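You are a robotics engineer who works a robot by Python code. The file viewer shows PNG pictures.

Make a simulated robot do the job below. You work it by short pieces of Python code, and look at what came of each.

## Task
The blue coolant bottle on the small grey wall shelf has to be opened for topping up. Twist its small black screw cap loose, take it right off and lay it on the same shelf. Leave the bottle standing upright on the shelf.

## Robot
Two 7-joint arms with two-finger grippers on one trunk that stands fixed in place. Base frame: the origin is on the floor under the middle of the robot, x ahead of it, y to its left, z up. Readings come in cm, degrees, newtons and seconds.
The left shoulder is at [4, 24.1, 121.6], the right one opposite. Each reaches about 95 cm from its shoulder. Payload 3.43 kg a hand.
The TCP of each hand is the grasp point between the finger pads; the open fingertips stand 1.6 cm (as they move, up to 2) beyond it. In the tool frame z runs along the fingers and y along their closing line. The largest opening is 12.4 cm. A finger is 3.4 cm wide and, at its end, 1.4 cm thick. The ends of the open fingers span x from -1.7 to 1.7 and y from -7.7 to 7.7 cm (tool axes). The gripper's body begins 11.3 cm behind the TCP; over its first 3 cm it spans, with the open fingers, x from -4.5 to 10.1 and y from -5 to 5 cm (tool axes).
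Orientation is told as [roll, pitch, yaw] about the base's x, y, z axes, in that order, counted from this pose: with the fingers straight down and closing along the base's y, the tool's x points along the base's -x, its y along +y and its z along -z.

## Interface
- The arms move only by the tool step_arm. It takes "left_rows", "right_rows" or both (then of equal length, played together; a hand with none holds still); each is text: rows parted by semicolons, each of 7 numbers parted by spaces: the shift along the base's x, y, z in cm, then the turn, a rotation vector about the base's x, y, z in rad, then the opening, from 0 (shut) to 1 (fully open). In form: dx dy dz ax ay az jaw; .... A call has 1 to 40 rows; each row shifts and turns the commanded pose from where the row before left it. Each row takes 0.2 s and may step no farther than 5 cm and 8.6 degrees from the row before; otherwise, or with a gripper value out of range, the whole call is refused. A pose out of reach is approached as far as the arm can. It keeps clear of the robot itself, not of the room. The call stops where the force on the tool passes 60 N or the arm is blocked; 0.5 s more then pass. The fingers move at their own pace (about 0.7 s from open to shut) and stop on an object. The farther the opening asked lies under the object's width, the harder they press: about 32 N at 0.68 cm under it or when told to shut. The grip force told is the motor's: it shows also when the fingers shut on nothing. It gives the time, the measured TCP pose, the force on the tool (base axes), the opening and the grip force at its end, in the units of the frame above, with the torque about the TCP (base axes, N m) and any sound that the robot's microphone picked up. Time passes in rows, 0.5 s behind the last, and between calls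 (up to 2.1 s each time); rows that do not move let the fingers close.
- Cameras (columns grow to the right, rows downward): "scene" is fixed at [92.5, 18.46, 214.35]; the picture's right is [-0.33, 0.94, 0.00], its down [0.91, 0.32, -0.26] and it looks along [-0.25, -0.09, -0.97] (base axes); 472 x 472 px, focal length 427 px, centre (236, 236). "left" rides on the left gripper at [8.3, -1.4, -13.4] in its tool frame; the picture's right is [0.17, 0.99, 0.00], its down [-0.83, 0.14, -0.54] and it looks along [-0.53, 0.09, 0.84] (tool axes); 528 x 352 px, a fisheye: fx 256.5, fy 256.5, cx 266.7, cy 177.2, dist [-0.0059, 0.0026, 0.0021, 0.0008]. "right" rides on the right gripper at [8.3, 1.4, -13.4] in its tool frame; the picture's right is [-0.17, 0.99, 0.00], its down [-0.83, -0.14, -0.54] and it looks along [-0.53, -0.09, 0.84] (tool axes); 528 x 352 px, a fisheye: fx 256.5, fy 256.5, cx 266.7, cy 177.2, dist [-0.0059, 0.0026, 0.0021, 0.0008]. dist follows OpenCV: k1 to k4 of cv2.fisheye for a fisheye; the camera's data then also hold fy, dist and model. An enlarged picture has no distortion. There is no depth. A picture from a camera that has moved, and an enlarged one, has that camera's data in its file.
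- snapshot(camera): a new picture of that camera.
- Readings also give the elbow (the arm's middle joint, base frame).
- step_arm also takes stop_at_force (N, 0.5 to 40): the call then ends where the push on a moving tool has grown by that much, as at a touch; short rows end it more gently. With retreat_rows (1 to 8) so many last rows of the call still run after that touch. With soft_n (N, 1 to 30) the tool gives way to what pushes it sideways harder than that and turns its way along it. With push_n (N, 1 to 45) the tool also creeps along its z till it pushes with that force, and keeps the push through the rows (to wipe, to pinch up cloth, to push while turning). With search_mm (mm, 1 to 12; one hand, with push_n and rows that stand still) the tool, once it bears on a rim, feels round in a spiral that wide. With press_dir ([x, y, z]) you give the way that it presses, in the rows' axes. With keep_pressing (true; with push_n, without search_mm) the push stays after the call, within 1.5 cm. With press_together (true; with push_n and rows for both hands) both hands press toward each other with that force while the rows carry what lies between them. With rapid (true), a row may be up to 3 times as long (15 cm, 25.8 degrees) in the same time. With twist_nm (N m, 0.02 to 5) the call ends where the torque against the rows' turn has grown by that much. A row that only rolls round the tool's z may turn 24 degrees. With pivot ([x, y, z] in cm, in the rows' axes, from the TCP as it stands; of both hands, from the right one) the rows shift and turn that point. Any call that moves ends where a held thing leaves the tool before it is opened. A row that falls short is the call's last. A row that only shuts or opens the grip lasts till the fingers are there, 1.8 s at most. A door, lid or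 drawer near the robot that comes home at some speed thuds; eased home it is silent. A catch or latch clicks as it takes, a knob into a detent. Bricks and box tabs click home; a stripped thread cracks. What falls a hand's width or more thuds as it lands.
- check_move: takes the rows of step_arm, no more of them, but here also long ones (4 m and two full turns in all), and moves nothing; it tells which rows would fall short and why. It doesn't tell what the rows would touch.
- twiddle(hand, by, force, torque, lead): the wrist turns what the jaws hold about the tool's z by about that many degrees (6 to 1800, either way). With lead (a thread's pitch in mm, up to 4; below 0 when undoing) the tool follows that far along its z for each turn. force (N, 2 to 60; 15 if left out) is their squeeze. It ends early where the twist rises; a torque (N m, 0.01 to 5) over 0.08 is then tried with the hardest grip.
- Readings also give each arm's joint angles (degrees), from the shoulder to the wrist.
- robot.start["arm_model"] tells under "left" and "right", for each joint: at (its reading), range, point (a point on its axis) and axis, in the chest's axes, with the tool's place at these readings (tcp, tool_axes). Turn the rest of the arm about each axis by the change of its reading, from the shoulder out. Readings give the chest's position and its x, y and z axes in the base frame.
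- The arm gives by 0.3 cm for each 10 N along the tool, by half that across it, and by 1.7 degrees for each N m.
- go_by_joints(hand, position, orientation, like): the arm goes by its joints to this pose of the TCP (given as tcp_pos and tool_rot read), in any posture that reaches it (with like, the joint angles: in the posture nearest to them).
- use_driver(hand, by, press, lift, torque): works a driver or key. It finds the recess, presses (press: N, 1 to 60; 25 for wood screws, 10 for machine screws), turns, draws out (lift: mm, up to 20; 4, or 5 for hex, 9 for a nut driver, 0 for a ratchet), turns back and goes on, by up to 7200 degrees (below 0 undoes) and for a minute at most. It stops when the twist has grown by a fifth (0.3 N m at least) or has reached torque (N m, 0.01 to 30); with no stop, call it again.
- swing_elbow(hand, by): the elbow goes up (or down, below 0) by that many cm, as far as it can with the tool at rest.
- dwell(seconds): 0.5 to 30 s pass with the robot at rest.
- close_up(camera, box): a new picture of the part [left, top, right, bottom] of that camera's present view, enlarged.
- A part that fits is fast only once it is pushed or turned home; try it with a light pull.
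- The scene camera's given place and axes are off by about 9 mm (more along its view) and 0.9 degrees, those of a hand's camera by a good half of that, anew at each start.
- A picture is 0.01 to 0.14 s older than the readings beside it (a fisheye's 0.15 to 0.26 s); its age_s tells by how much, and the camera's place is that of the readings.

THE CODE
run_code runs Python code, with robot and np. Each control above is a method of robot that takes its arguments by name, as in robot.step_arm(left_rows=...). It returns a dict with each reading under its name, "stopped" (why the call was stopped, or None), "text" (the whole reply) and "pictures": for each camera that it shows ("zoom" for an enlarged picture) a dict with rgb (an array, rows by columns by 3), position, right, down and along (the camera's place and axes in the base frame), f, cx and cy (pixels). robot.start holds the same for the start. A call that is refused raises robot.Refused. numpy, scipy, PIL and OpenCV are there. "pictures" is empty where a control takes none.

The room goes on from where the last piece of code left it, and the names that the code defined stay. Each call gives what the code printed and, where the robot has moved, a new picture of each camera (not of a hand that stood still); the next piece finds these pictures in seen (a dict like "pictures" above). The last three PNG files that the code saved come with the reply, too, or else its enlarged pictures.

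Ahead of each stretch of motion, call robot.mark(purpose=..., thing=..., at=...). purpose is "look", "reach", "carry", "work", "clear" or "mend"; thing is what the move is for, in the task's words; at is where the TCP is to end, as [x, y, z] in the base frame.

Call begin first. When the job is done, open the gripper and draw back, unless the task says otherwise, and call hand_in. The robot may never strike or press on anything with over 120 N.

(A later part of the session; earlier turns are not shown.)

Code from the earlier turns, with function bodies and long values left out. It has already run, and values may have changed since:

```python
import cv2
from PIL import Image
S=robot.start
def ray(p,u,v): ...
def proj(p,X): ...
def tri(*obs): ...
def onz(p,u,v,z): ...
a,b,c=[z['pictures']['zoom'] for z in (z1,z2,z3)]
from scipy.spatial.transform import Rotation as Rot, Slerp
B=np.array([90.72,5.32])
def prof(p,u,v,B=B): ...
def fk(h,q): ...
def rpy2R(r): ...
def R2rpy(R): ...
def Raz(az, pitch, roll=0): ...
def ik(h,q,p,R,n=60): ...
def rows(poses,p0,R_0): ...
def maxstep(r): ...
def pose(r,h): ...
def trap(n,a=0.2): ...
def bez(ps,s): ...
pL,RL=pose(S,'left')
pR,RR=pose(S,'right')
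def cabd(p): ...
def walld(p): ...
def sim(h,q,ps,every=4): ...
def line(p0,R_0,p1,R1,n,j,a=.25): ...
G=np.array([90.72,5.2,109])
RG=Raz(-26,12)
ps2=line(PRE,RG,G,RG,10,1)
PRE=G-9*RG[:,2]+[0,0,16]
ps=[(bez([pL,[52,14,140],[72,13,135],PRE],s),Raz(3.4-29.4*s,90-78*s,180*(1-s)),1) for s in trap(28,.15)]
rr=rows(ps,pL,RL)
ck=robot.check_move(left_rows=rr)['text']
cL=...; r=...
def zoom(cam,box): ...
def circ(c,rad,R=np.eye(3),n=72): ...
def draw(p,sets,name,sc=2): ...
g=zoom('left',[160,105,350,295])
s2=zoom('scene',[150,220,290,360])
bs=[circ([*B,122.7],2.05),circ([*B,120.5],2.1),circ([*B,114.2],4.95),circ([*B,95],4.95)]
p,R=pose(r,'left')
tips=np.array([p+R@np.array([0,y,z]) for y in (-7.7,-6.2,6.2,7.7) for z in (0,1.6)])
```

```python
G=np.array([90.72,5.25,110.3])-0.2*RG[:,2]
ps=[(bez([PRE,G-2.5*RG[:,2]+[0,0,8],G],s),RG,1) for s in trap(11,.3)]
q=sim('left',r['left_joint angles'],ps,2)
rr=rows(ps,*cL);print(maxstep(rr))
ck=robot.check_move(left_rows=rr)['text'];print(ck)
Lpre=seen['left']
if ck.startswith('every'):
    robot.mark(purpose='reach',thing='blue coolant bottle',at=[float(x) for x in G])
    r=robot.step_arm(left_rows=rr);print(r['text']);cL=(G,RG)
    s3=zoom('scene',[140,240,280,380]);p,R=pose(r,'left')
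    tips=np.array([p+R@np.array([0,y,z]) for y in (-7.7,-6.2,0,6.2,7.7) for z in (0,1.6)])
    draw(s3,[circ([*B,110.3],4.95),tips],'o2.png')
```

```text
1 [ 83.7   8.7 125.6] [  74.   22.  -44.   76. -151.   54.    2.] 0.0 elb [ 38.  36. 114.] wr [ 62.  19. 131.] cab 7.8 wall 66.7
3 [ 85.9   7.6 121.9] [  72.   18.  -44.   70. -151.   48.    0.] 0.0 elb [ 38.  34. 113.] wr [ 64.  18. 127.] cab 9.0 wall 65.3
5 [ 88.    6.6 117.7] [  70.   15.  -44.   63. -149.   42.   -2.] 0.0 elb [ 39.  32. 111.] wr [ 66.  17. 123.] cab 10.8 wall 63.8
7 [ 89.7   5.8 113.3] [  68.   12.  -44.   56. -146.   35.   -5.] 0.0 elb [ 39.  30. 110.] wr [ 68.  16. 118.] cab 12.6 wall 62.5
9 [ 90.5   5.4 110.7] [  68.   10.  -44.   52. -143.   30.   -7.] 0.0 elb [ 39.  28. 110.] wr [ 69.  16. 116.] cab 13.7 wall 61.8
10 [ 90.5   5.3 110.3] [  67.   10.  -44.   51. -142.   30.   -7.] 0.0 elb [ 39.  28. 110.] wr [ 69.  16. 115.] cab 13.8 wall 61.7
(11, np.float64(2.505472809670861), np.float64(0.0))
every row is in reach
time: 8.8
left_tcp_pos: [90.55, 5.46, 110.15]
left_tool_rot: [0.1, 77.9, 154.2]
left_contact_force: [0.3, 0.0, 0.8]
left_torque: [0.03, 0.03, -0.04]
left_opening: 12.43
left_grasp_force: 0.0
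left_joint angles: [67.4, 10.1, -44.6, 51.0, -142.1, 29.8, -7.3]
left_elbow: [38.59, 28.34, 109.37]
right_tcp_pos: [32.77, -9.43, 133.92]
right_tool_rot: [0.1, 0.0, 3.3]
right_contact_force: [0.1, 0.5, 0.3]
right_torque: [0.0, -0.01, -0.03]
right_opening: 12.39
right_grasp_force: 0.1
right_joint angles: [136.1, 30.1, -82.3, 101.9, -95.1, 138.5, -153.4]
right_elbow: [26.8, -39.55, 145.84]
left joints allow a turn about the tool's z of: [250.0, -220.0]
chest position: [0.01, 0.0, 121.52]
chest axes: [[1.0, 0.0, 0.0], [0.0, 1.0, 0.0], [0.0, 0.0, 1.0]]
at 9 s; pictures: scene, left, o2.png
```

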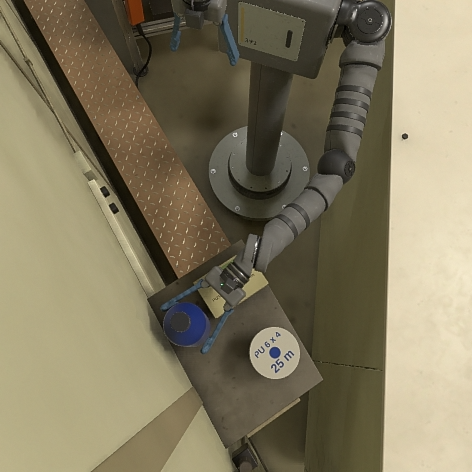

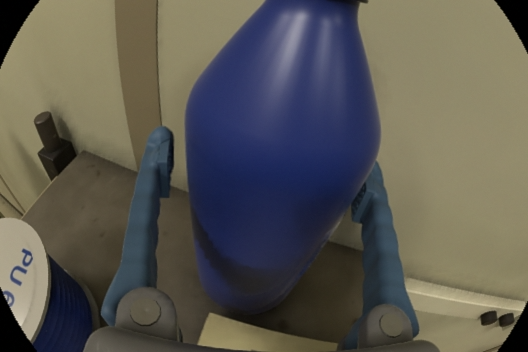

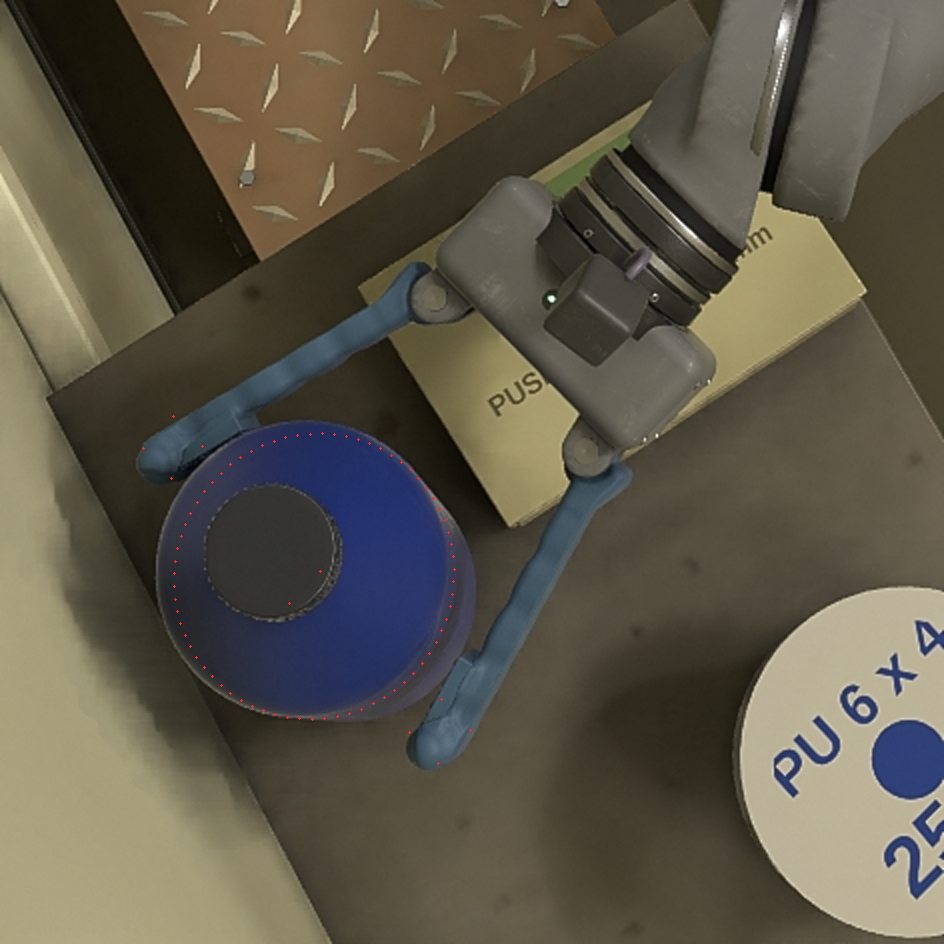

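```python
G2=G+0.3*RG[:,1];print(RG[:,1])
ps=[(G2,RG,0.9),(G2,RG,0.82),(G2,RG,0.76),(G2,RG,0)]
robot.mark(purpose='reach',thing='blue coolant bottle',at=[float(x) for x in G2])
r=robot.step_arm(left_rows=rows(ps,*cL));print(r['text']);cL=(G2,RG)
rG=r
s3=zoom('scene',[140,240,280,380])
```

```text
[-0.44 -0.9   0.  ]
time: 10.1
left_tcp_pos: [90.51, 5.33, 110.26]
left_tool_rot: [0.9, 78.0, 155.0]
left_contact_force: [2.6, 0.9, 0.0]
left_mean force: [1.9, 1.22, 0.29]
left_torque: [-0.02, 0.03, 0.01]
left_opening: 10.37
left_grasp_force: 29.3
left_joint angles: [67.2, 9.9, -44.4, 51.5, -143.3, 30.1, -6.3]
left_elbow: [38.64, 28.38, 109.46]
right_tcp_pos: [32.79, -9.43, 133.91]
right_tool_rot: [0.1, 0.0, 3.3]
right_contact_force: [0.1, 0.3, 0.3]
right_mean force: [-0.39, 0.14, -0.15]
right_torque: [-0.01, 0.07, 0.03]
right_opening: 12.39
right_grasp_force: 0.1
right_joint angles: [136.1, 30.2, -82.3, 101.9, -95.1, 138.5, -153.4]
right_elbow: [26.8, -39.55, 145.84]
left joints allow a turn about the tool's z of: [250.0, -210.0]
chest position: [0.02, 0.01, 121.52]
chest axes: [[1.0, 0.0, -0.0001], [0.0, 1.0, -0.0001], [0.0001, 0.0001, 1.0]]
at 10 s; pictures: scene, left, 023_zoom.png
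```

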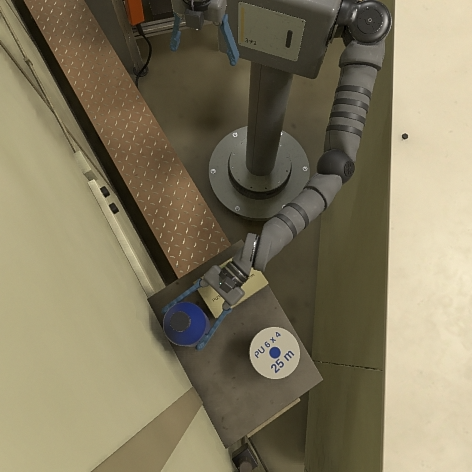

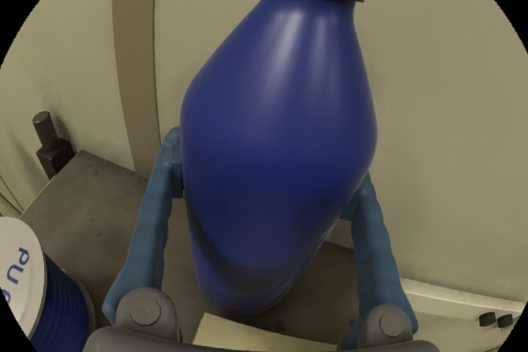

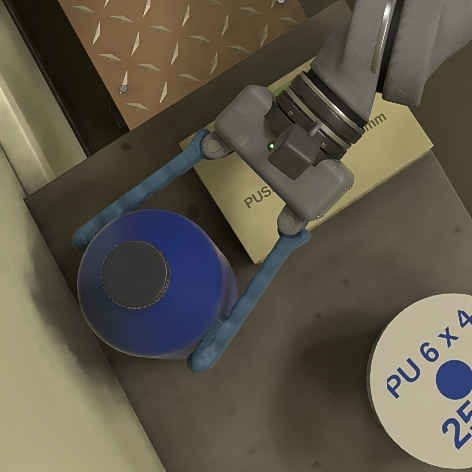

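```python
print(Rot.from_matrix(pose(r,'left')[1]@RG.T).as_rotvec(degrees=True),G2)
for H,azH in (([60,-6,118],-50),([60,-10,118],-50),([60,-6,118],-65),([58,0,118],-60)):
    H=np.array(H,float);print('---',H,azH)
    ps=[(bez([G2+[0,0,3],G2+[-1,0,12],[80,0,120],H],s),Raz(-26+(azH+26)*s,12),0) for s in trap(20)]
    sim('left',r['left_joint angles'],ps,5)
    C=H+[0,0,12.5]
    pr=[(bez([pR,C+[0,0,6]],s),Raz(3.3-300*s,90,180),1) for s in trap(40,.08)]+[(C,Raz(3.3-300,90,180),1)]
    q=sim('right',r['right_joint angles'],pr,40)
q=sim('right',q,[(C,Raz(3.3-300+30*i,90,180),0) for i in range(11)],20)
for pit in (58,55,50):
  for roll in (180,200):
    print(pit,roll);sim('right',q,line(C,Raz(3.3,90,180),[83,-1.5,97.5],Raz(16,pit,roll),20,0),20)
```

```text
[-0.17  0.08  0.12] [ 90.41   5.07 110.34]
--- [ 60.  -6. 118.] -50
4 [ 88.9   4.6 117.3] [  73.   13.  -46.   56. -136.   37.  -12.] 0.0 elb [ 39.  30. 113.] wr [ 68.  17. 122.] cab 12.6 wall 62.4
9 [ 82.3   1.8 119.8] [  70.   19.  -47.   73. -135.   45.  -10.] 0.0 elb [ 38.  34. 112.] wr [ 63.  17. 125.] cab 8.6 wall 65.6
14 [ 70.1  -2.8 119.1] [  63.   25.  -47.   99. -144.   52.    1.] 0.0 elb [ 35.  37. 108.] wr [ 53.  14. 124.] cab 4.2 wall 70.0
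19 [ 60.  -6. 118.] [  58.   27.  -49.  116. -154.   59.   10.] 0.0 elb [ 34.  39. 106.] wr [ 45.  12. 123.] cab 2.7 wall 72.1
39 [ 60.   -6.  136.5] [ 130.  -14. -170.   10. -105.  197.   28.] 0.58 elb [ 33. -15. 142.] wr [ 59.  -6. 161.] cab 63.2 wall 38.0
40 [ 60.   -6.  130.5] [ 122.  -25.  -84.  -20. -177.  174.   38.] 0.0 elb [ 31.  -6. 139.] wr [ 60.  -6. 155.] cab 53.6 wall 45.5
--- [ 60. -10. 118.] -50
4 [ 88.9   4.5 117.3] [  73.   13.  -46.   56. -136.   37.  -12.] 0.0 elb [ 39.  30. 113.] wr [ 68.  17. 122.] cab 12.6 wall 62.4
9 [ 82.3   1.3 119.8] [  70.   18.  -47.   73. -136.   45.  -10.] 0.0 elb [ 38.  33. 112.] wr [ 63.  16. 125.] cab 8.9 wall 65.3
14 [ 70.1  -4.9 119.1] [  64.   22.  -48.   98. -147.   53.    3.] 0.0 elb [ 36.  36. 108.] wr [ 53.  12. 124.] cab 6.0 wall 68.5
19 [ 60. -10. 118.] [  60.   21.  -51.  114. -159.   61.   12.] 0.0 elb [ 35.  35. 106.] wr [ 45.   8. 123.] cab 6.4 wall 68.8
39 [ 60.  -10.  136.5] [ 128.   -3. -105.   19. -148.  177.   55.] 0.01 elb [ 33. -19. 143.] wr [ 60. -10. 161.] cab 67.8 wall 34.8
40 [ 60.  -10.  130.5] [ 116.    9.  -78.   46. -161.  170.   79.] 0.01 elb [ 37. -27. 138.] wr [ 60. -10. 155.] cab 73.0 wall 27.4
--- [ 60.  -6. 118.] -65
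4 [ 88.9   4.6 117.3] [  73.   13.  -46.   54. -127.   37.  -21.] 0.0 elb [ 39.  30. 113.] wr [ 69.  18. 122.] cab 12.6 wall 62.4
9 [ 82.3   1.8 119.8] [  72.   19.  -46.   67. -116.   45.  -29.] 0.0 elb [ 38.  34. 112.] wr [ 66.  19. 125.] cab 8.8 wall 65.5
14 [ 70.1  -2.8 119.1] [  65.   26.  -47.   90. -116.   49.  -24.] 0.0 elb [ 36.  38. 109.] wr [ 57.  18. 124.] cab 3.7 wall 70.2
19 [ 60.  -6. 118.] [  60.   29.  -47.  107. -119.   50.  -17.] 0.0 elb [ 34.  40. 107.] wr [ 50.  16. 123.] cab 1.3 wall 73.0
39 [ 60.   -6.  136.5] [ 130.  -14. -170.   10. -105.  197.   28.] 0.58 elb [ 33. -15. 142.] wr [ 59.  -6. 161.] cab 63.2 wall 38.0
40 [ 60.   -6.  130.5] [ 122.  -25.  -84.  -20. -177.  174.   38.] 0.0 elb [ 31.  -6. 139.] wr [ 60.  -6. 155.] cab 53.6 wall 45.5
--- [ 58.   0. 118.] -60
4 [ 88.9   4.6 117.3] [  73.   13.  -46.   54. -130.   37.  -18.] 0.0 elb [ 39.  30. 113.] wr [ 69.  17. 122.] cab 12.5 wall 62.4
9 [ 82.1   2.5 119.8] [  71.   20.  -46.   70. -122.   45.  -23.] 0.0 elb [ 38.  35. 112.] wr [ 65.  19. 125.] cab 7.9 wall 66.2
14 [ 69.1   0.5 119.1] [  63.   30.  -46.   97. -122.   49.  -16.] 0.0 elb [ 34.  41. 109.] wr [ 55.  20. 124.] cab 0.7 wall 73.2
19 [ 58.   0. 118.] [  56.   38.  -44.  117. -123.   51.  -10.] 0.0 elb [ 30.  45. 106.] wr [ 46.  21. 123.] cab -3.5 wall 79.0
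39 [ 58.    0.  136.5] [ 132.  -19. -171.   11. -104.  201.   29.] 0.86 elb [ 32. -12. 141.] wr [ 57.  -0. 161.] cab 60.2 wall 40.6
40 [ 58.    0.  130.5] [ 142.  -22. -181.   39. -118.  235.   -3.] 0.0 elb [ 27. -10. 146.] wr [ 58.  -0. 155.] cab 60.8 wall 45.3
10 [ 58.    0.  130.5] [ 134.   -6. -127.   39. -167.  231. -280.] 0.0 elb [ 31. -18. 145.] wr [ 58.  -0. 155.] cab 67.0 wall 37.4
58 180
19 [83.  -1.5 97.5] [  97.   -6. -132.   29. -223.  306. -330.] 0.01 elb [ 40. -18. 124.] wr [ 71.  -5. 118.] cab 61.0 wall 30.4
58 200
19 [83.  -1.5 97.5] [  98.   -7. -136.   29. -218.  308. -312.] 0.01 elb [ 40. -18. 124.] wr [ 71.  -5. 118.] cab 60.7 wall 30.7
55 180
19 [83.  -1.5 97.5] [  99.   -3. -134.   37. -229.  314. -326.] 0.0 elb [ 40. -20. 125.] wr [ 69.  -5. 118.] cab 63.0 wall 29.2
55 200
19 [83.  -1.5 97.5] [ 100.   -4. -138.   37. -223.  316. -308.] 0.0 elb [ 40. -19. 126.] wr [ 69.  -5. 118.] cab 62.6 wall 29.7
50 180
19 [83.  -1.5 97.5] [ 102.   -1. -138.   47. -238.  325. -318.] 0.0 elb [ 40. -21. 127.] wr [ 68.  -6. 116.] cab 64.8 wall 28.3
50 200
19 [83.  -1.5 97.5] [ 104.   -3. -143.   47. -232.  327. -301.] 0.0 elb [ 40. -20. 128.] wr [ 68.  -6. 116.] cab 64.2 wall 29.0
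at 10 s; pictures: none, as the robot has not moved
```

```python
for H,azH in (([56,-16,109],-62),([54,-14,108],-62),([58,-16,110],-60),([55,-20,108],-65)):
    H=np.array(H,float);print('---',H,azH,walld(H))
    ps=[(bez([G2+[0,0,3],G2+[-1,0,13],[74,-10,122],H],s),Raz(-26+(azH+26)*s,12),0) for s in trap(20)]
    sim('left',r['left_joint angles'],ps,5)
    C=H+[0,0,12.5]
    pr=[(bez([pR,C+[0,0,6]],s),Raz(3.3-280*s,90,180),1) for s in trap(40,.08)]+[(C,Raz(3.3-280,90,180),1)]
    q=sim('right',r['right_joint angles'],pr,40)
    q=sim('right',q,[(C,Raz(3.3-280+30*i,90,180),0) for i in range(11)],20)
    for pit in (57,):
      for roll in (180,):
        sim('right',q,line(C,Raz(23.3,90,180),[83,-1.5,97.5],Raz(16,pit,roll),20,0),20)
```

```text
--- [ 56. -16. 109.] -62 19.75604
4 [ 88.4   3.6 117.8] [  73.   13.  -46.   56. -132.   38.  -16.] 0.0 elb [ 39.  30. 113.] wr [ 68.  17. 123.] cab 12.6 wall 62.3
9 [ 79.6  -3.2 119.8] [  70.   17.  -48.   75. -132.   45.  -13.] 0.0 elb [ 38.  32. 111.] wr [ 62.  13. 125.] cab 9.9 wall 64.5
14 [ 65.8 -11.8 115.1] [  60.   18.  -52.   98. -141.   48.   -3.] 0.0 elb [ 36.  33. 106.] wr [ 52.   8. 120.] cab 8.5 wall 66.9
19 [ 56. -16. 109.] [  51.   18.  -55.  109. -149.   47.    1.] 0.0 elb [ 33.  33. 100.] wr [ 45.   5. 114.] cab 7.9 wall 69.3
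39 [ 56.  -16.  127.5] [ 113.   25.  -77.   70. -149.  163.   75.] 0.0 elb [ 35. -37. 136.] wr [ 56. -16. 152.] cab 80.8 wall 22.0
40 [ 56.  -16.  121.5] [ 104.   28.  -71.   79. -152.  160.   82.] 0.0 elb [ 37. -38. 131.] wr [ 56. -16. 146.] cab 81.1 wall 20.0
10 [ 56.  -16.  121.5] [ 123.   28. -103.   79. -104.  123. -197.] 0.0 elb [ 33. -39. 139.] wr [ 56. -16. 146.] cab 83.3 wall 22.8
19 [83.  -1.5 97.5] [  87.   -1.  -92.   32. -119.   65. -177.] 0.01 elb [ 41. -21. 120.] wr [ 70.  -5. 118.] cab 62.7 wall 28.6
--- [ 54. -14. 108.] -62 22.574039999999997
4 [ 88.4   3.6 117.8] [  73.   13.  -46.   56. -132.   38.  -16.] 0.0 elb [ 39.  30. 113.] wr [ 68.  17. 123.] cab 12.6 wall 62.3
9 [ 79.3  -3.  119.7] [  70.   17.  -48.   76. -132.   45.  -12.] 0.0 elb [ 38.  33. 111.] wr [ 62.  14. 125.] cab 9.5 wall 64.9
14 [ 64.7 -10.8 114.5] [  59.   20.  -51.  101. -142.   48.   -2.] 0.0 elb [ 35.  34. 105.] wr [ 51.   9. 120.] cab 7.1 wall 68.3
19 [ 54. -14. 108.] [  48.   22.  -55.  115. -151.   47.    2.] 0.01 elb [31. 35. 99.] wr [ 43.   7. 113.] cab 5.4 wall 71.9
39 [ 54.  -14.  126.5] [ 111.   25.  -75.   76. -148.  162.   82.] 0.0 elb [ 36. -37. 135.] wr [ 54. -14. 151.] cab 80.7 wall 21.6
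40 [ 54.  -14.  120.5] [ 102.   27.  -69.   84. -151.  159.   88.] 0.02 elb [ 37. -38. 130.] wr [ 54. -14. 145.] cab 80.8 wall 19.8
10 [ 54.  -14.  120.5] [ 122.   29. -101.   84. -104.  121. -190.] 0.0 elb [ 33. -39. 139.] wr [ 54. -14. 145.] cab 83.4 wall 22.6
19 [83.  -1.5 97.5] [  87.   -1.  -92.   32. -119.   65. -177.] 0.01 elb [ 41. -21. 120.] wr [ 70.  -5. 118.] cab 62.7 wall 28.6
--- [ 58. -16. 110.] -60 18.234039999999997
4 [ 88.4   3.6 117.8] [  73.   13.  -46.   56. -133.   38.  -15.] 0.0 elb [ 39.  30. 113.] wr [ 68.  16. 123.] cab 12.7 wall 62.3
9 [ 79.8  -3.2 119.9] [  70.   16.  -48.   75. -134.   45.  -11.] 0.0 elb [ 38.  32. 111.] wr [ 62.  13. 125.] cab 10.1 wall 64.3
14 [ 66.8 -11.8 115.6] [  61.   17.  -51.   96. -143.   48.   -1.] 0.0 elb [ 36.  33. 106.] wr [ 53.   7. 121.] cab 9.1 wall 66.3
19 [ 58. -16. 110.] [  52.   17.  -55.  107. -150.   48.    2.] 0.0 elb [ 33.  32. 101.] wr [ 46.   5. 115.] cab 8.7 wall 68.3
39 [ 58.  -16.  128.5] [ 115.   22.  -79.   62. -150.  163.   70.] 0.0 elb [ 36. -35. 137.] wr [ 58. -16. 153.] cab 79.4 wall 23.0
40 [ 58.  -16.  122.5] [ 105.   25.  -73.   72. -153.  159.   77.] 0.0 elb [ 37. -37. 132.] wr [ 58. -16. 147.] cab 80.0 wall 20.7
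10 [ 58.  -16.  122.5] [ 124.   25. -105.   72. -105.  124. -201.] 0.0 elb [ 33. -37. 140.] wr [ 58. -16. 147.] cab 82.0 wall 23.5
19 [83.  -1.5 97.5] [  87.   -1.  -92.   32. -119.   65. -177.] 0.01 elb [ 41. -21. 120.] wr [ 70.  -5. 118.] cab 62.7 wall 28.6
--- [ 55. -20. 108.] -65 17.925039999999996
4 [ 88.4   3.6 117.8] [  73.   13.  -46.   55. -130.   38.  -17.] 0.0 elb [ 39.  30. 113.] wr [ 68.  17. 123.] cab 12.6 wall 62.3
9 [ 79.5  -3.7 119.7] [  70.   16.  -48.   74. -129.   45.  -16.] 0.0 elb [ 38.  32. 111.] wr [ 63.  13. 125.] cab 10.1 wall 64.3
14 [ 65.2 -14.  114.5] [  60.   16.  -53.   96. -139.   47.   -5.] 0.0 elb [ 36.  32. 105.] wr [ 52.   6. 120.] cab 9.9 wall 65.8
19 [ 55. -20. 108.] [  51.   13.  -58.  105. -148.   45.   -1.] 0.01 elb [ 33.  30. 100.] wr [ 45.   2. 113.] cab 10.9 wall 67.0
39 [ 55.  -20.  126.5] [ 112.   31.  -77.   76. -149.  163.   73.] 0.0 elb [ 34. -40. 135.] wr [ 55. -20. 151.] cab 83.6 wall 20.5
40 [ 55.  -20.  120.5] [ 102.   34.  -71.   84. -152.  160.   80.] 0.0 elb [ 35. -42. 129.] wr [ 55. -20. 145.] cab 83.8 wall 18.8
10 [ 55.  -20.  120.5] [ 124.   34. -104.   84. -105.  122. -198.] 0.0 elb [ 31. -42. 139.] wr [ 55. -20. 145.] cab 85.9 wall 21.8
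19 [83.  -1.5 97.5] [  87.   -1.  -92.   32. -119.   65. -177.] 0.01 elb [ 41. -21. 120.] wr [ 70.  -5. 118.] cab 62.7 wall 28.6
at 10 s; pictures: none, as the robot has not moved
```

```python
UP=G2+[0,0,8]
ps=line(G2,RG,UP,RG,8,0,.35)
robot.mark(purpose='carry',thing='blue coolant bottle',at=[55,-18,108])
r=robot.step_arm(left_rows=rows(ps,*cL));cL=(UP,RG)
def show(r,hs=('left','right')):
    print('t',r['time'],'stopped',r['stopped'])
    for l in r['text'].split('\n'):
        if l.startswith('chest') or l.startswith('time'):continue
        if (l.startswith('left') and 'left' not in hs) or (l.startswith('right') and 'right' not in hs):continue
        print(' ',l)
show(r,['left'])
s3=zoom('scene',[135,245,275,385])
```

```text
t 12.1 stopped None
  left_tcp_pos: [90.27, 5.16, 118.32]
  left_tool_rot: [1.0, 77.9, 155.1]
  left_contact_force: [0.0, 0.7, -11.1]
  left_torque: [-0.03, -0.03, 0.0]
  left_opening: 10.37
  left_grasp_force: 29.5
  left_joint angles: [73.9, 10.6, -44.9, 53.3, -144.7, 38.1, -5.1]
  left_elbow: [39.66, 28.89, 113.64]
  left joints allow a turn about the tool's z of: [270.0, -200.0]
at 12 s; pictures: scene, left, 026_zoom.png
```

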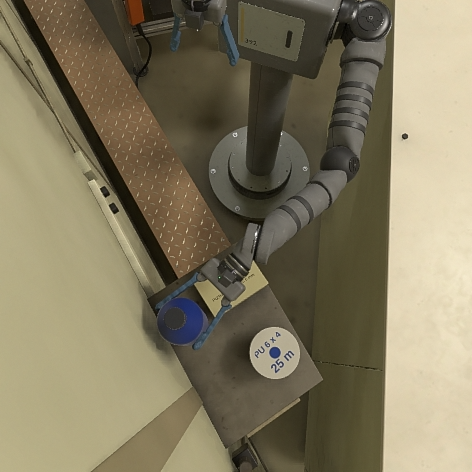

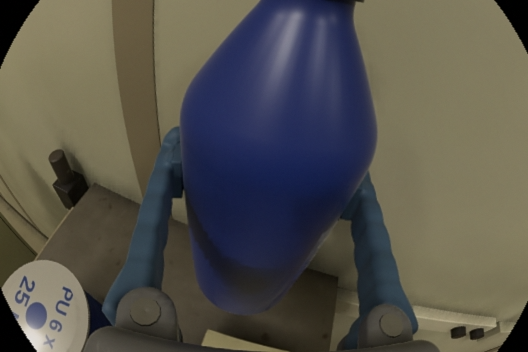

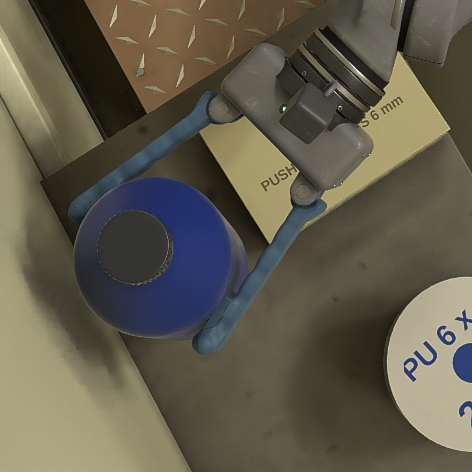

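```python
H=np.array([55,-20,108.]);azH=-68;RH=Raz(azH,12)
def carry(s): return (bez([UP,[80,-3,120],[66,-15,117],H],s),Raz(-26+(azH+26)*s,12),0)
psL=[carry(s) for s in trap(24,.25)]
sim('left',r['left_joint angles'],psL,3)
def un(p): 
    v=np.array(p)[:2]-np.array([87.24,-9.8]);return np.array([v@[0.648,0.761],v@[-0.761,0.648]])
print([(un(p).round(0).tolist(),round(p[2]-15.3)) for p,_,_ in psL[::2]])
psL=psL+[psL[-1]]*16
CP=H+[0,0,18.5];azR=3.3-315
psR=[(bez([pR,[47,-17,133],CP],s),Raz(3.3-315*s,90,180),1-0.42*min(1,i/8)) for i,s in enumerate(trap(40,.08))]
q=sim('right',r['right_joint angles'],psR,5)
rl,rr=rows(psL,*cL),rows(psR,pR,RR);print(maxstep(rl),maxstep(rr))
print(robot.check_move(left_rows=rl,right_rows=rr)['text'])
```

```text
2 [ 89.1   4.  118.5] [  73.   11.  -45.   57. -144.   39.   -5.] 0.02 elb [ 39.  29. 113.] wr [ 68.  15. 124.] cab 13.5 wall 61.7
5 [ 84.9   0.8 118.8] [  71.   14.  -46.   67. -144.   43.   -4.] 0.0 elb [ 39.  31. 112.] wr [ 65.  14. 124.] cab 11.6 wall 63.1
8 [ 79.   -3.9 118.4] [  67.   16.  -48.   79. -144.   46.   -3.] 0.0 elb [ 38.  32. 110.] wr [ 61.  12. 123.] cab 10.3 wall 64.4
11 [ 72.9  -8.6 117.2] [  64.   16.  -49.   88. -144.   48.   -2.] 0.0 elb [ 37.  32. 108.] wr [ 57.   9. 122.] cab 10.0 wall 65.1
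14 [ 66.8 -13.1 115. ] [  61.   15.  -52.   95. -144.   48.   -2.] 0.0 elb [ 36.  32. 106.] wr [ 53.   6. 120.] cab 10.2 wall 65.6
17 [ 60.7 -17.  112. ] [  57.   15.  -55.  100. -143.   46.   -3.] 0.0 elb [ 35.  31. 103.] wr [ 49.   4. 117.] cab 10.4 wall 66.1
20 [ 56.4 -19.3 109.1] [  53.   14.  -57.  103. -141.   44.   -5.] 0.0 elb [ 34.  31. 101.] wr [ 47.   3. 114.] cab 10.5 wall 66.8
23 [ 55. -20. 108.] [  52.   14.  -58.  104. -140.   43.   -6.] 0.0 elb [ 34.  31. 101.] wr [ 46.   2. 113.] cab 10.4 wall 67.0
[([13.0, 7.0], 103), ([12.0, 8.0], 103), ([9.0, 8.0], 103), ([4.0, 9.0], 103), ([-1.0, 10.0], 103), ([-6.0, 11.0], 102), ([-11.0, 12.0], 101), ([-16.0, 13.0], 100), ([-20.0, 15.0], 98), ([-25.0, 16.0], 96), ([-27.0, 17.0], 94), ([-29.0, 18.0], 93)]
4 [ 35.4 -10.8 133.7] [ 136.   31.  -85.   99.  -99.  140. -130.] 0.01 elb [ 27. -40. 145.] wr [ 35. -11. 158.] cab 85.8 wall 26.1
9 [ 39.  -12.6 133.2] [ 134.   32.  -87.   96. -105.  143.  -95.] 0.01 elb [ 28. -41. 144.] wr [ 39. -13. 158.] cab 86.0 wall 25.2
14 [ 42.3 -14.3 132.5] [ 131.   33.  -87.   92. -111.  146.  -60.] 0.01 elb [ 29. -41. 143.] wr [ 42. -14. 157.] cab 86.0 wall 24.3
19 [ 45.4 -15.9 131.6] [ 127.   33.  -86.   88. -119.  150.  -24.] 0.01 elb [ 30. -41. 141.] wr [ 45. -16. 156.] cab 85.7 wall 23.3
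24 [ 48.3 -17.2 130.5] [ 123.   33.  -83.   85. -129.  155.   10.] 0.01 elb [ 31. -41. 139.] wr [ 48. -17. 155.] cab 85.2 wall 22.2
29 [ 51.  -18.4 129.2] [ 118.   32.  -79.   81. -141.  162.   44.] 0.01 elb [ 33. -41. 137.] wr [ 51. -18. 154.] cab 84.5 wall 21.3
34 [ 53.5 -19.4 127.7] [ 113.   31.  -75.   78. -155.  170.   75.] 0.01 elb [ 34. -41. 135.] wr [ 53. -19. 152.] cab 83.8 wall 20.6
39 [ 55.  -20.  126.5] [ 110.   31.  -73.   76. -165.  177.   95.] 0.0 elb [ 35. -40. 134.] wr [ 55. -20. 151.] cab 83.3 wall 20.3
(40, np.float64(2.637240603357987), np.float64(2.333084141772712)) (40, np.float64(0.8560286210168443), np.float64(8.557124670278846))
every row is in reach
at 12 s; pictures: scene
```

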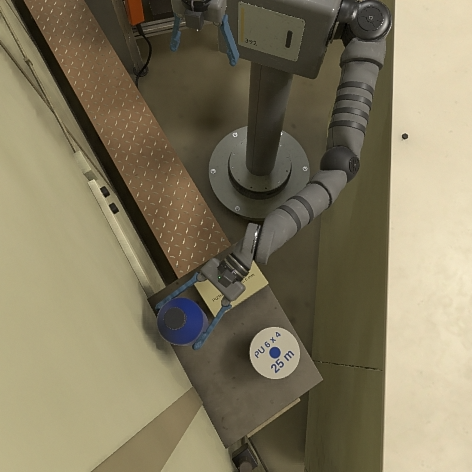

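```python
robot.mark(purpose='carry',thing='blue coolant bottle',at=[float(x) for x in H])
r=robot.step_arm(left_rows=rl,right_rows=rr);cL=(H,RH);cR=(CP,Raz(azR,90,180))
show(r)
```

```text
t 20.5 stopped None
  left_tcp_pos: [54.96, -20.06, 108.02]
  left_tool_rot: [-0.4, 77.9, 111.4]
  left_contact_force: [-0.4, 0.0, -10.7]
  left_torque: [-0.02, 0.01, 0.03]
  left_opening: 10.37
  left_grasp_force: 29.2
  left_joint angles: [51.6, 14.1, -57.5, 104.1, -140.7, 43.9, -7.2]
  left_elbow: [33.59, 30.43, 100.36]
  right_tcp_pos: [54.93, -19.87, 126.55]
  right_tool_rot: [0.3, -0.1, 48.1]
  right_contact_force: [0.3, 0.4, -0.3]
  right_torque: [0.01, -0.03, 0.01]
  right_opening: 7.19
  right_grasp_force: 0.0
  right_joint angles: [119.2, 31.9, -88.7, 75.8, -127.3, 146.1, 121.7]
  right_elbow: [32.44, -40.79, 137.56]
  left joints allow a turn about the tool's z of: [230.0, -120.0]
  right joints allow a turn about the tool's z of: [60.0, -300.0]
at 21 s; pictures: scene, right, left
```

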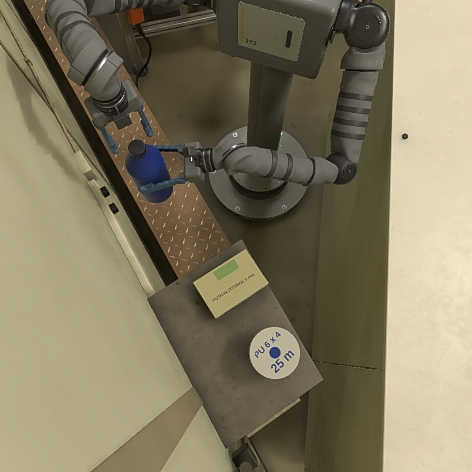

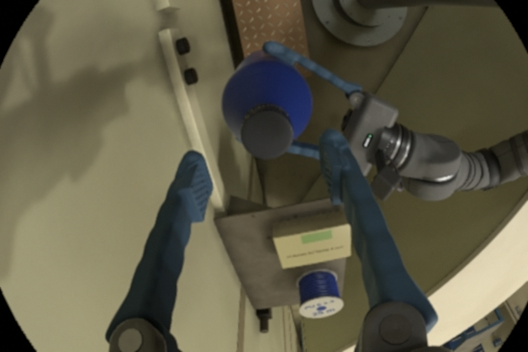

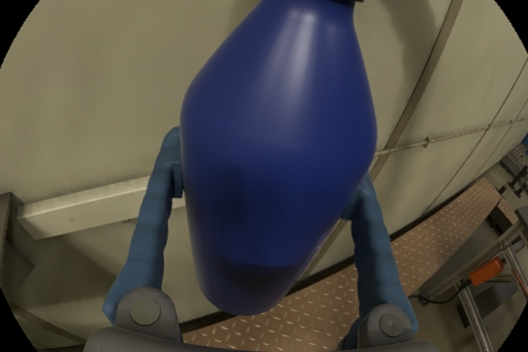

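```python
pl,Rl=pose(r,'left');pr_,Rr=pose(r,'right');pg,Rg=pose(rG,'left')
capL=Rg.T@(np.array([*B,122.75])-pg);C=pl+Rl@capL;print(capL,C,Rl@Rg.T@[0,0,1])
zr=zoom('right',[170,40,360,230]);zs=zoom('scene',[90,100,190,200]);zl=zoom('left',[230,0,400,100])
bs=[circ(C,2.1),circ(C-[0,0,2.0],2.15),circ(C-[0,0,8.5],5.0),[C]]
tips=np.array([pr_+Rr@np.array([0,y,z]) for y in (-3.6,0,3.6) for z in (0,2)])
draw(zr,bs+[tips],'o1.png');draw(zs,bs+[tips],'o2.png');draw(zl,bs+[tips],'o3.png',1)
```

```text
[12.26 -0.04 -2.41] [ 55.06 -20.25 120.51] [-0. -0.  1.]
at 21 s; pictures: o1.png, o2.png, o3.png
```

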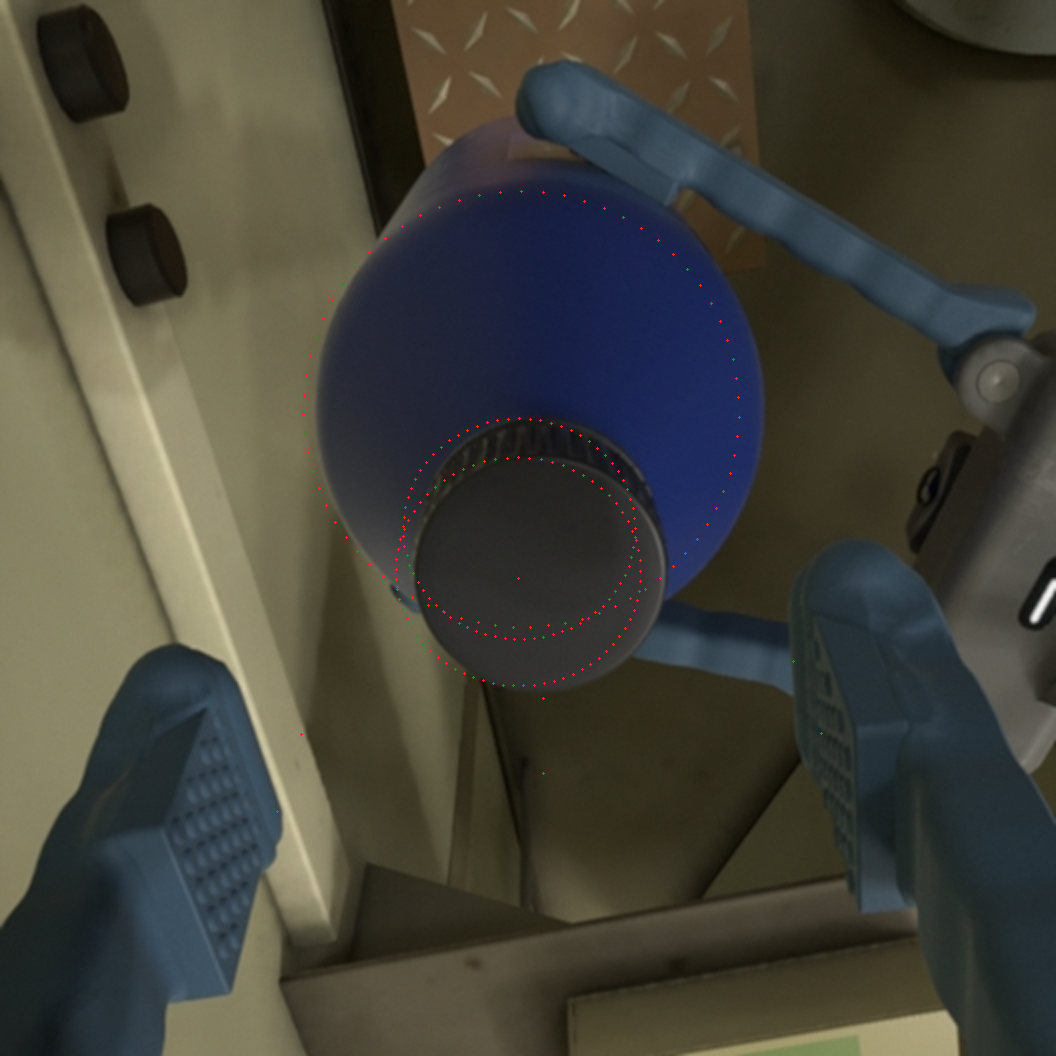

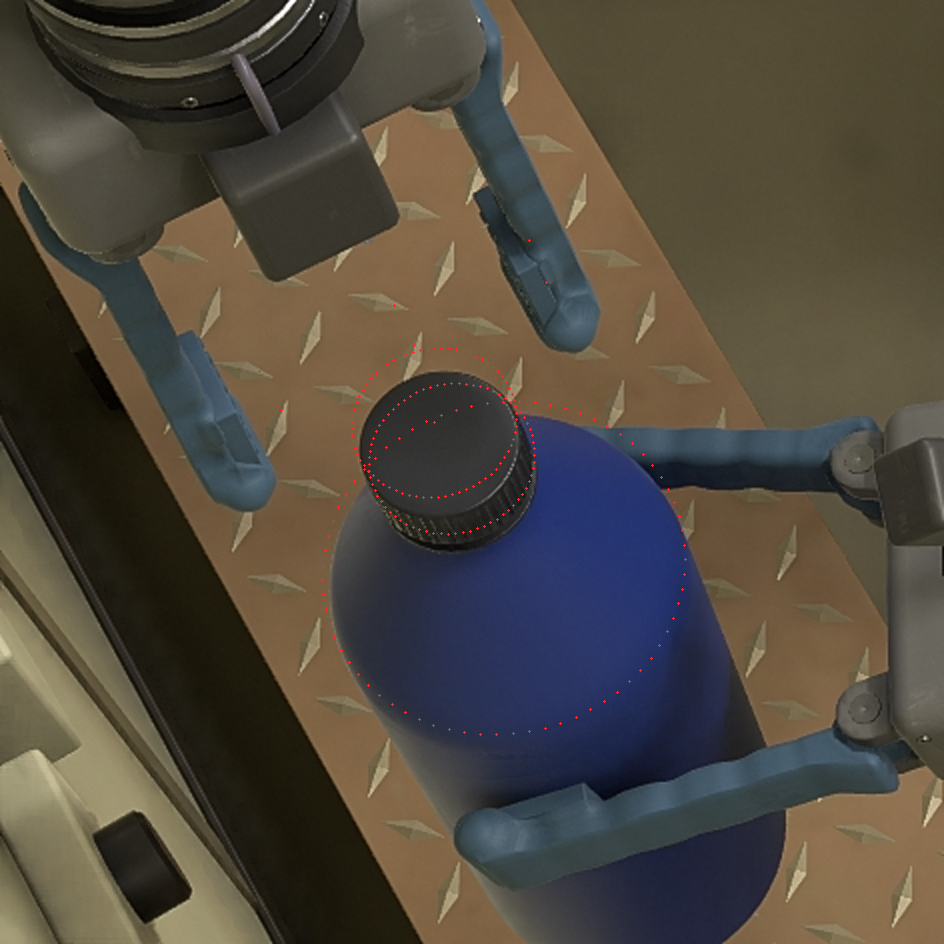

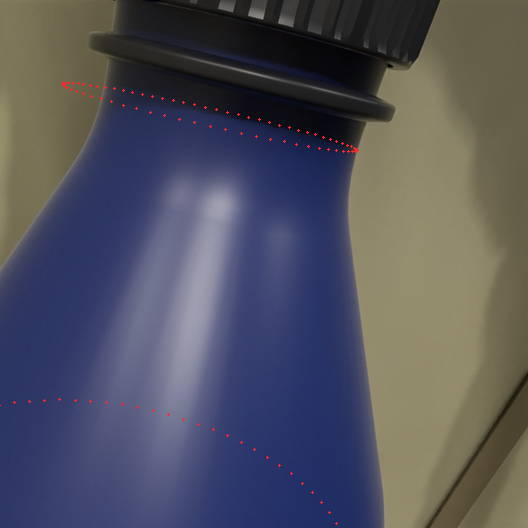

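```python
rH=r
zr2=zoom('right',[200,180,370,350]);zr3=zoom('right',[240,10,440,210]);zl2=zoom('left',[100,110,440,350])
def sv(p,n,sc=2): Image.fromarray(cv2.resize(np.ascontiguousarray(p['rgb']),None,fx=sc,fy=sc,interpolation=cv2.INTER_CUBIC)).save(n)
sv(zr2,'o1.png');sv(zr3,'o2.png');sv(zl2,'o3.png')
```

```text
at 21 s; pictures: o1.png, o2.png, o3.png
```

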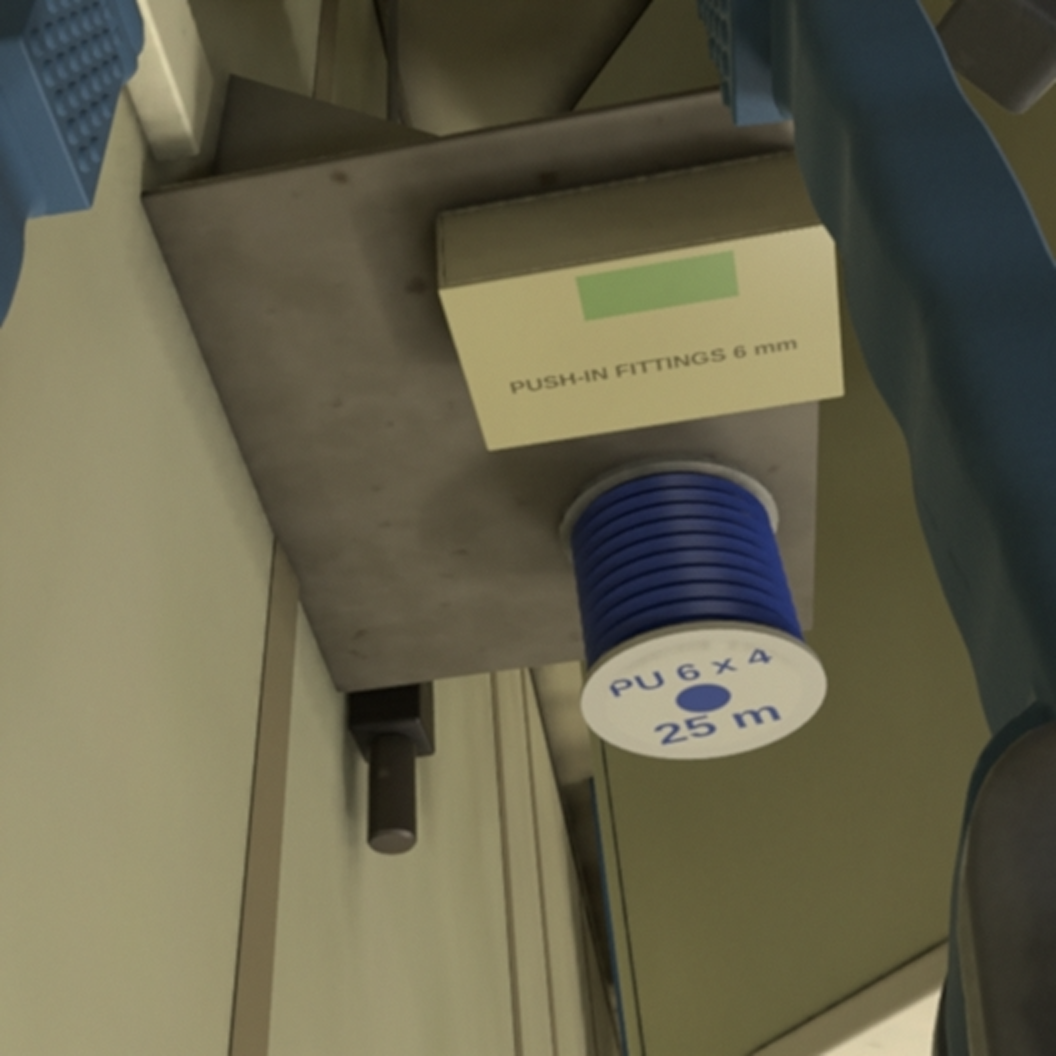

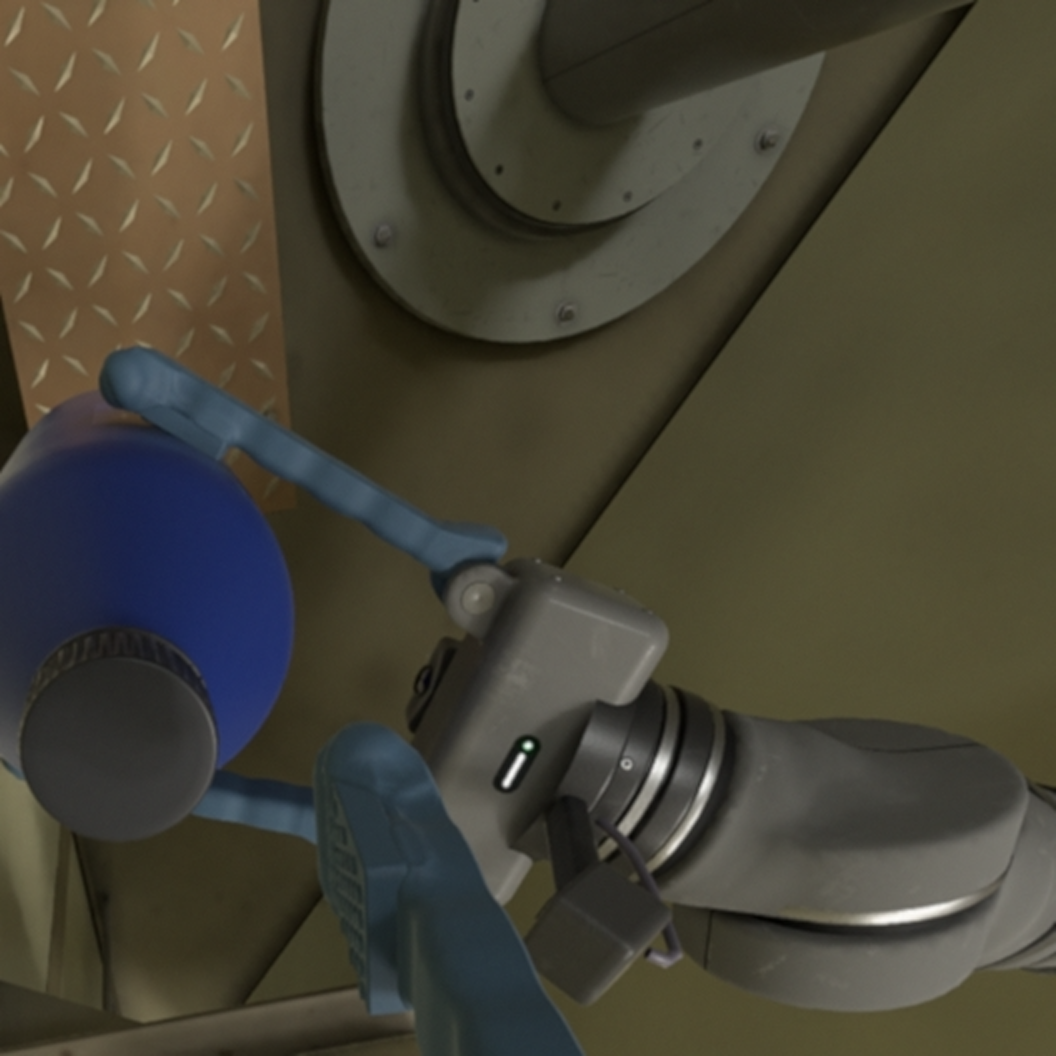

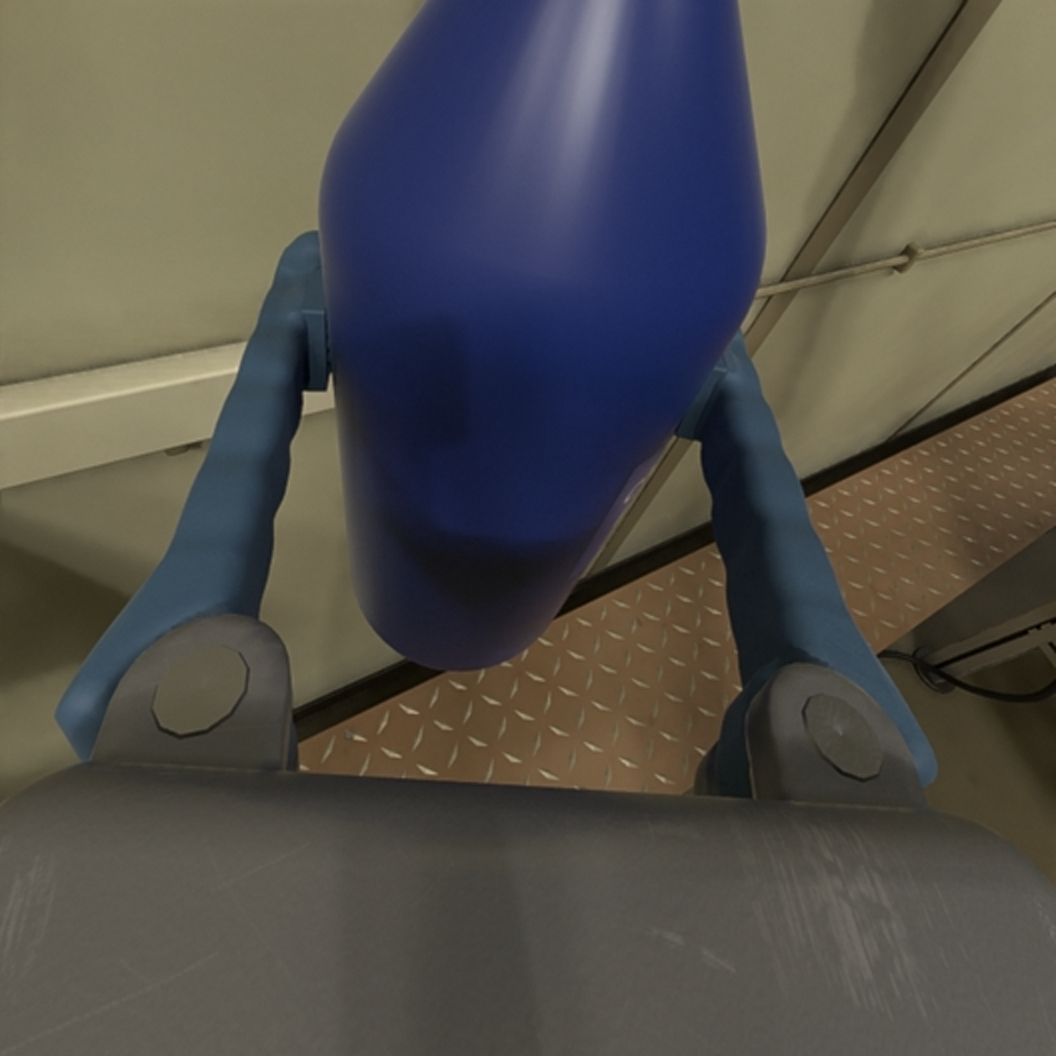

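```python
sv(a,'p1.png');sv(b,'p2.png');sv(c,'p3.png')
```

```text
at 21 s; pictures: p1.png, p2.png, p3.png
```

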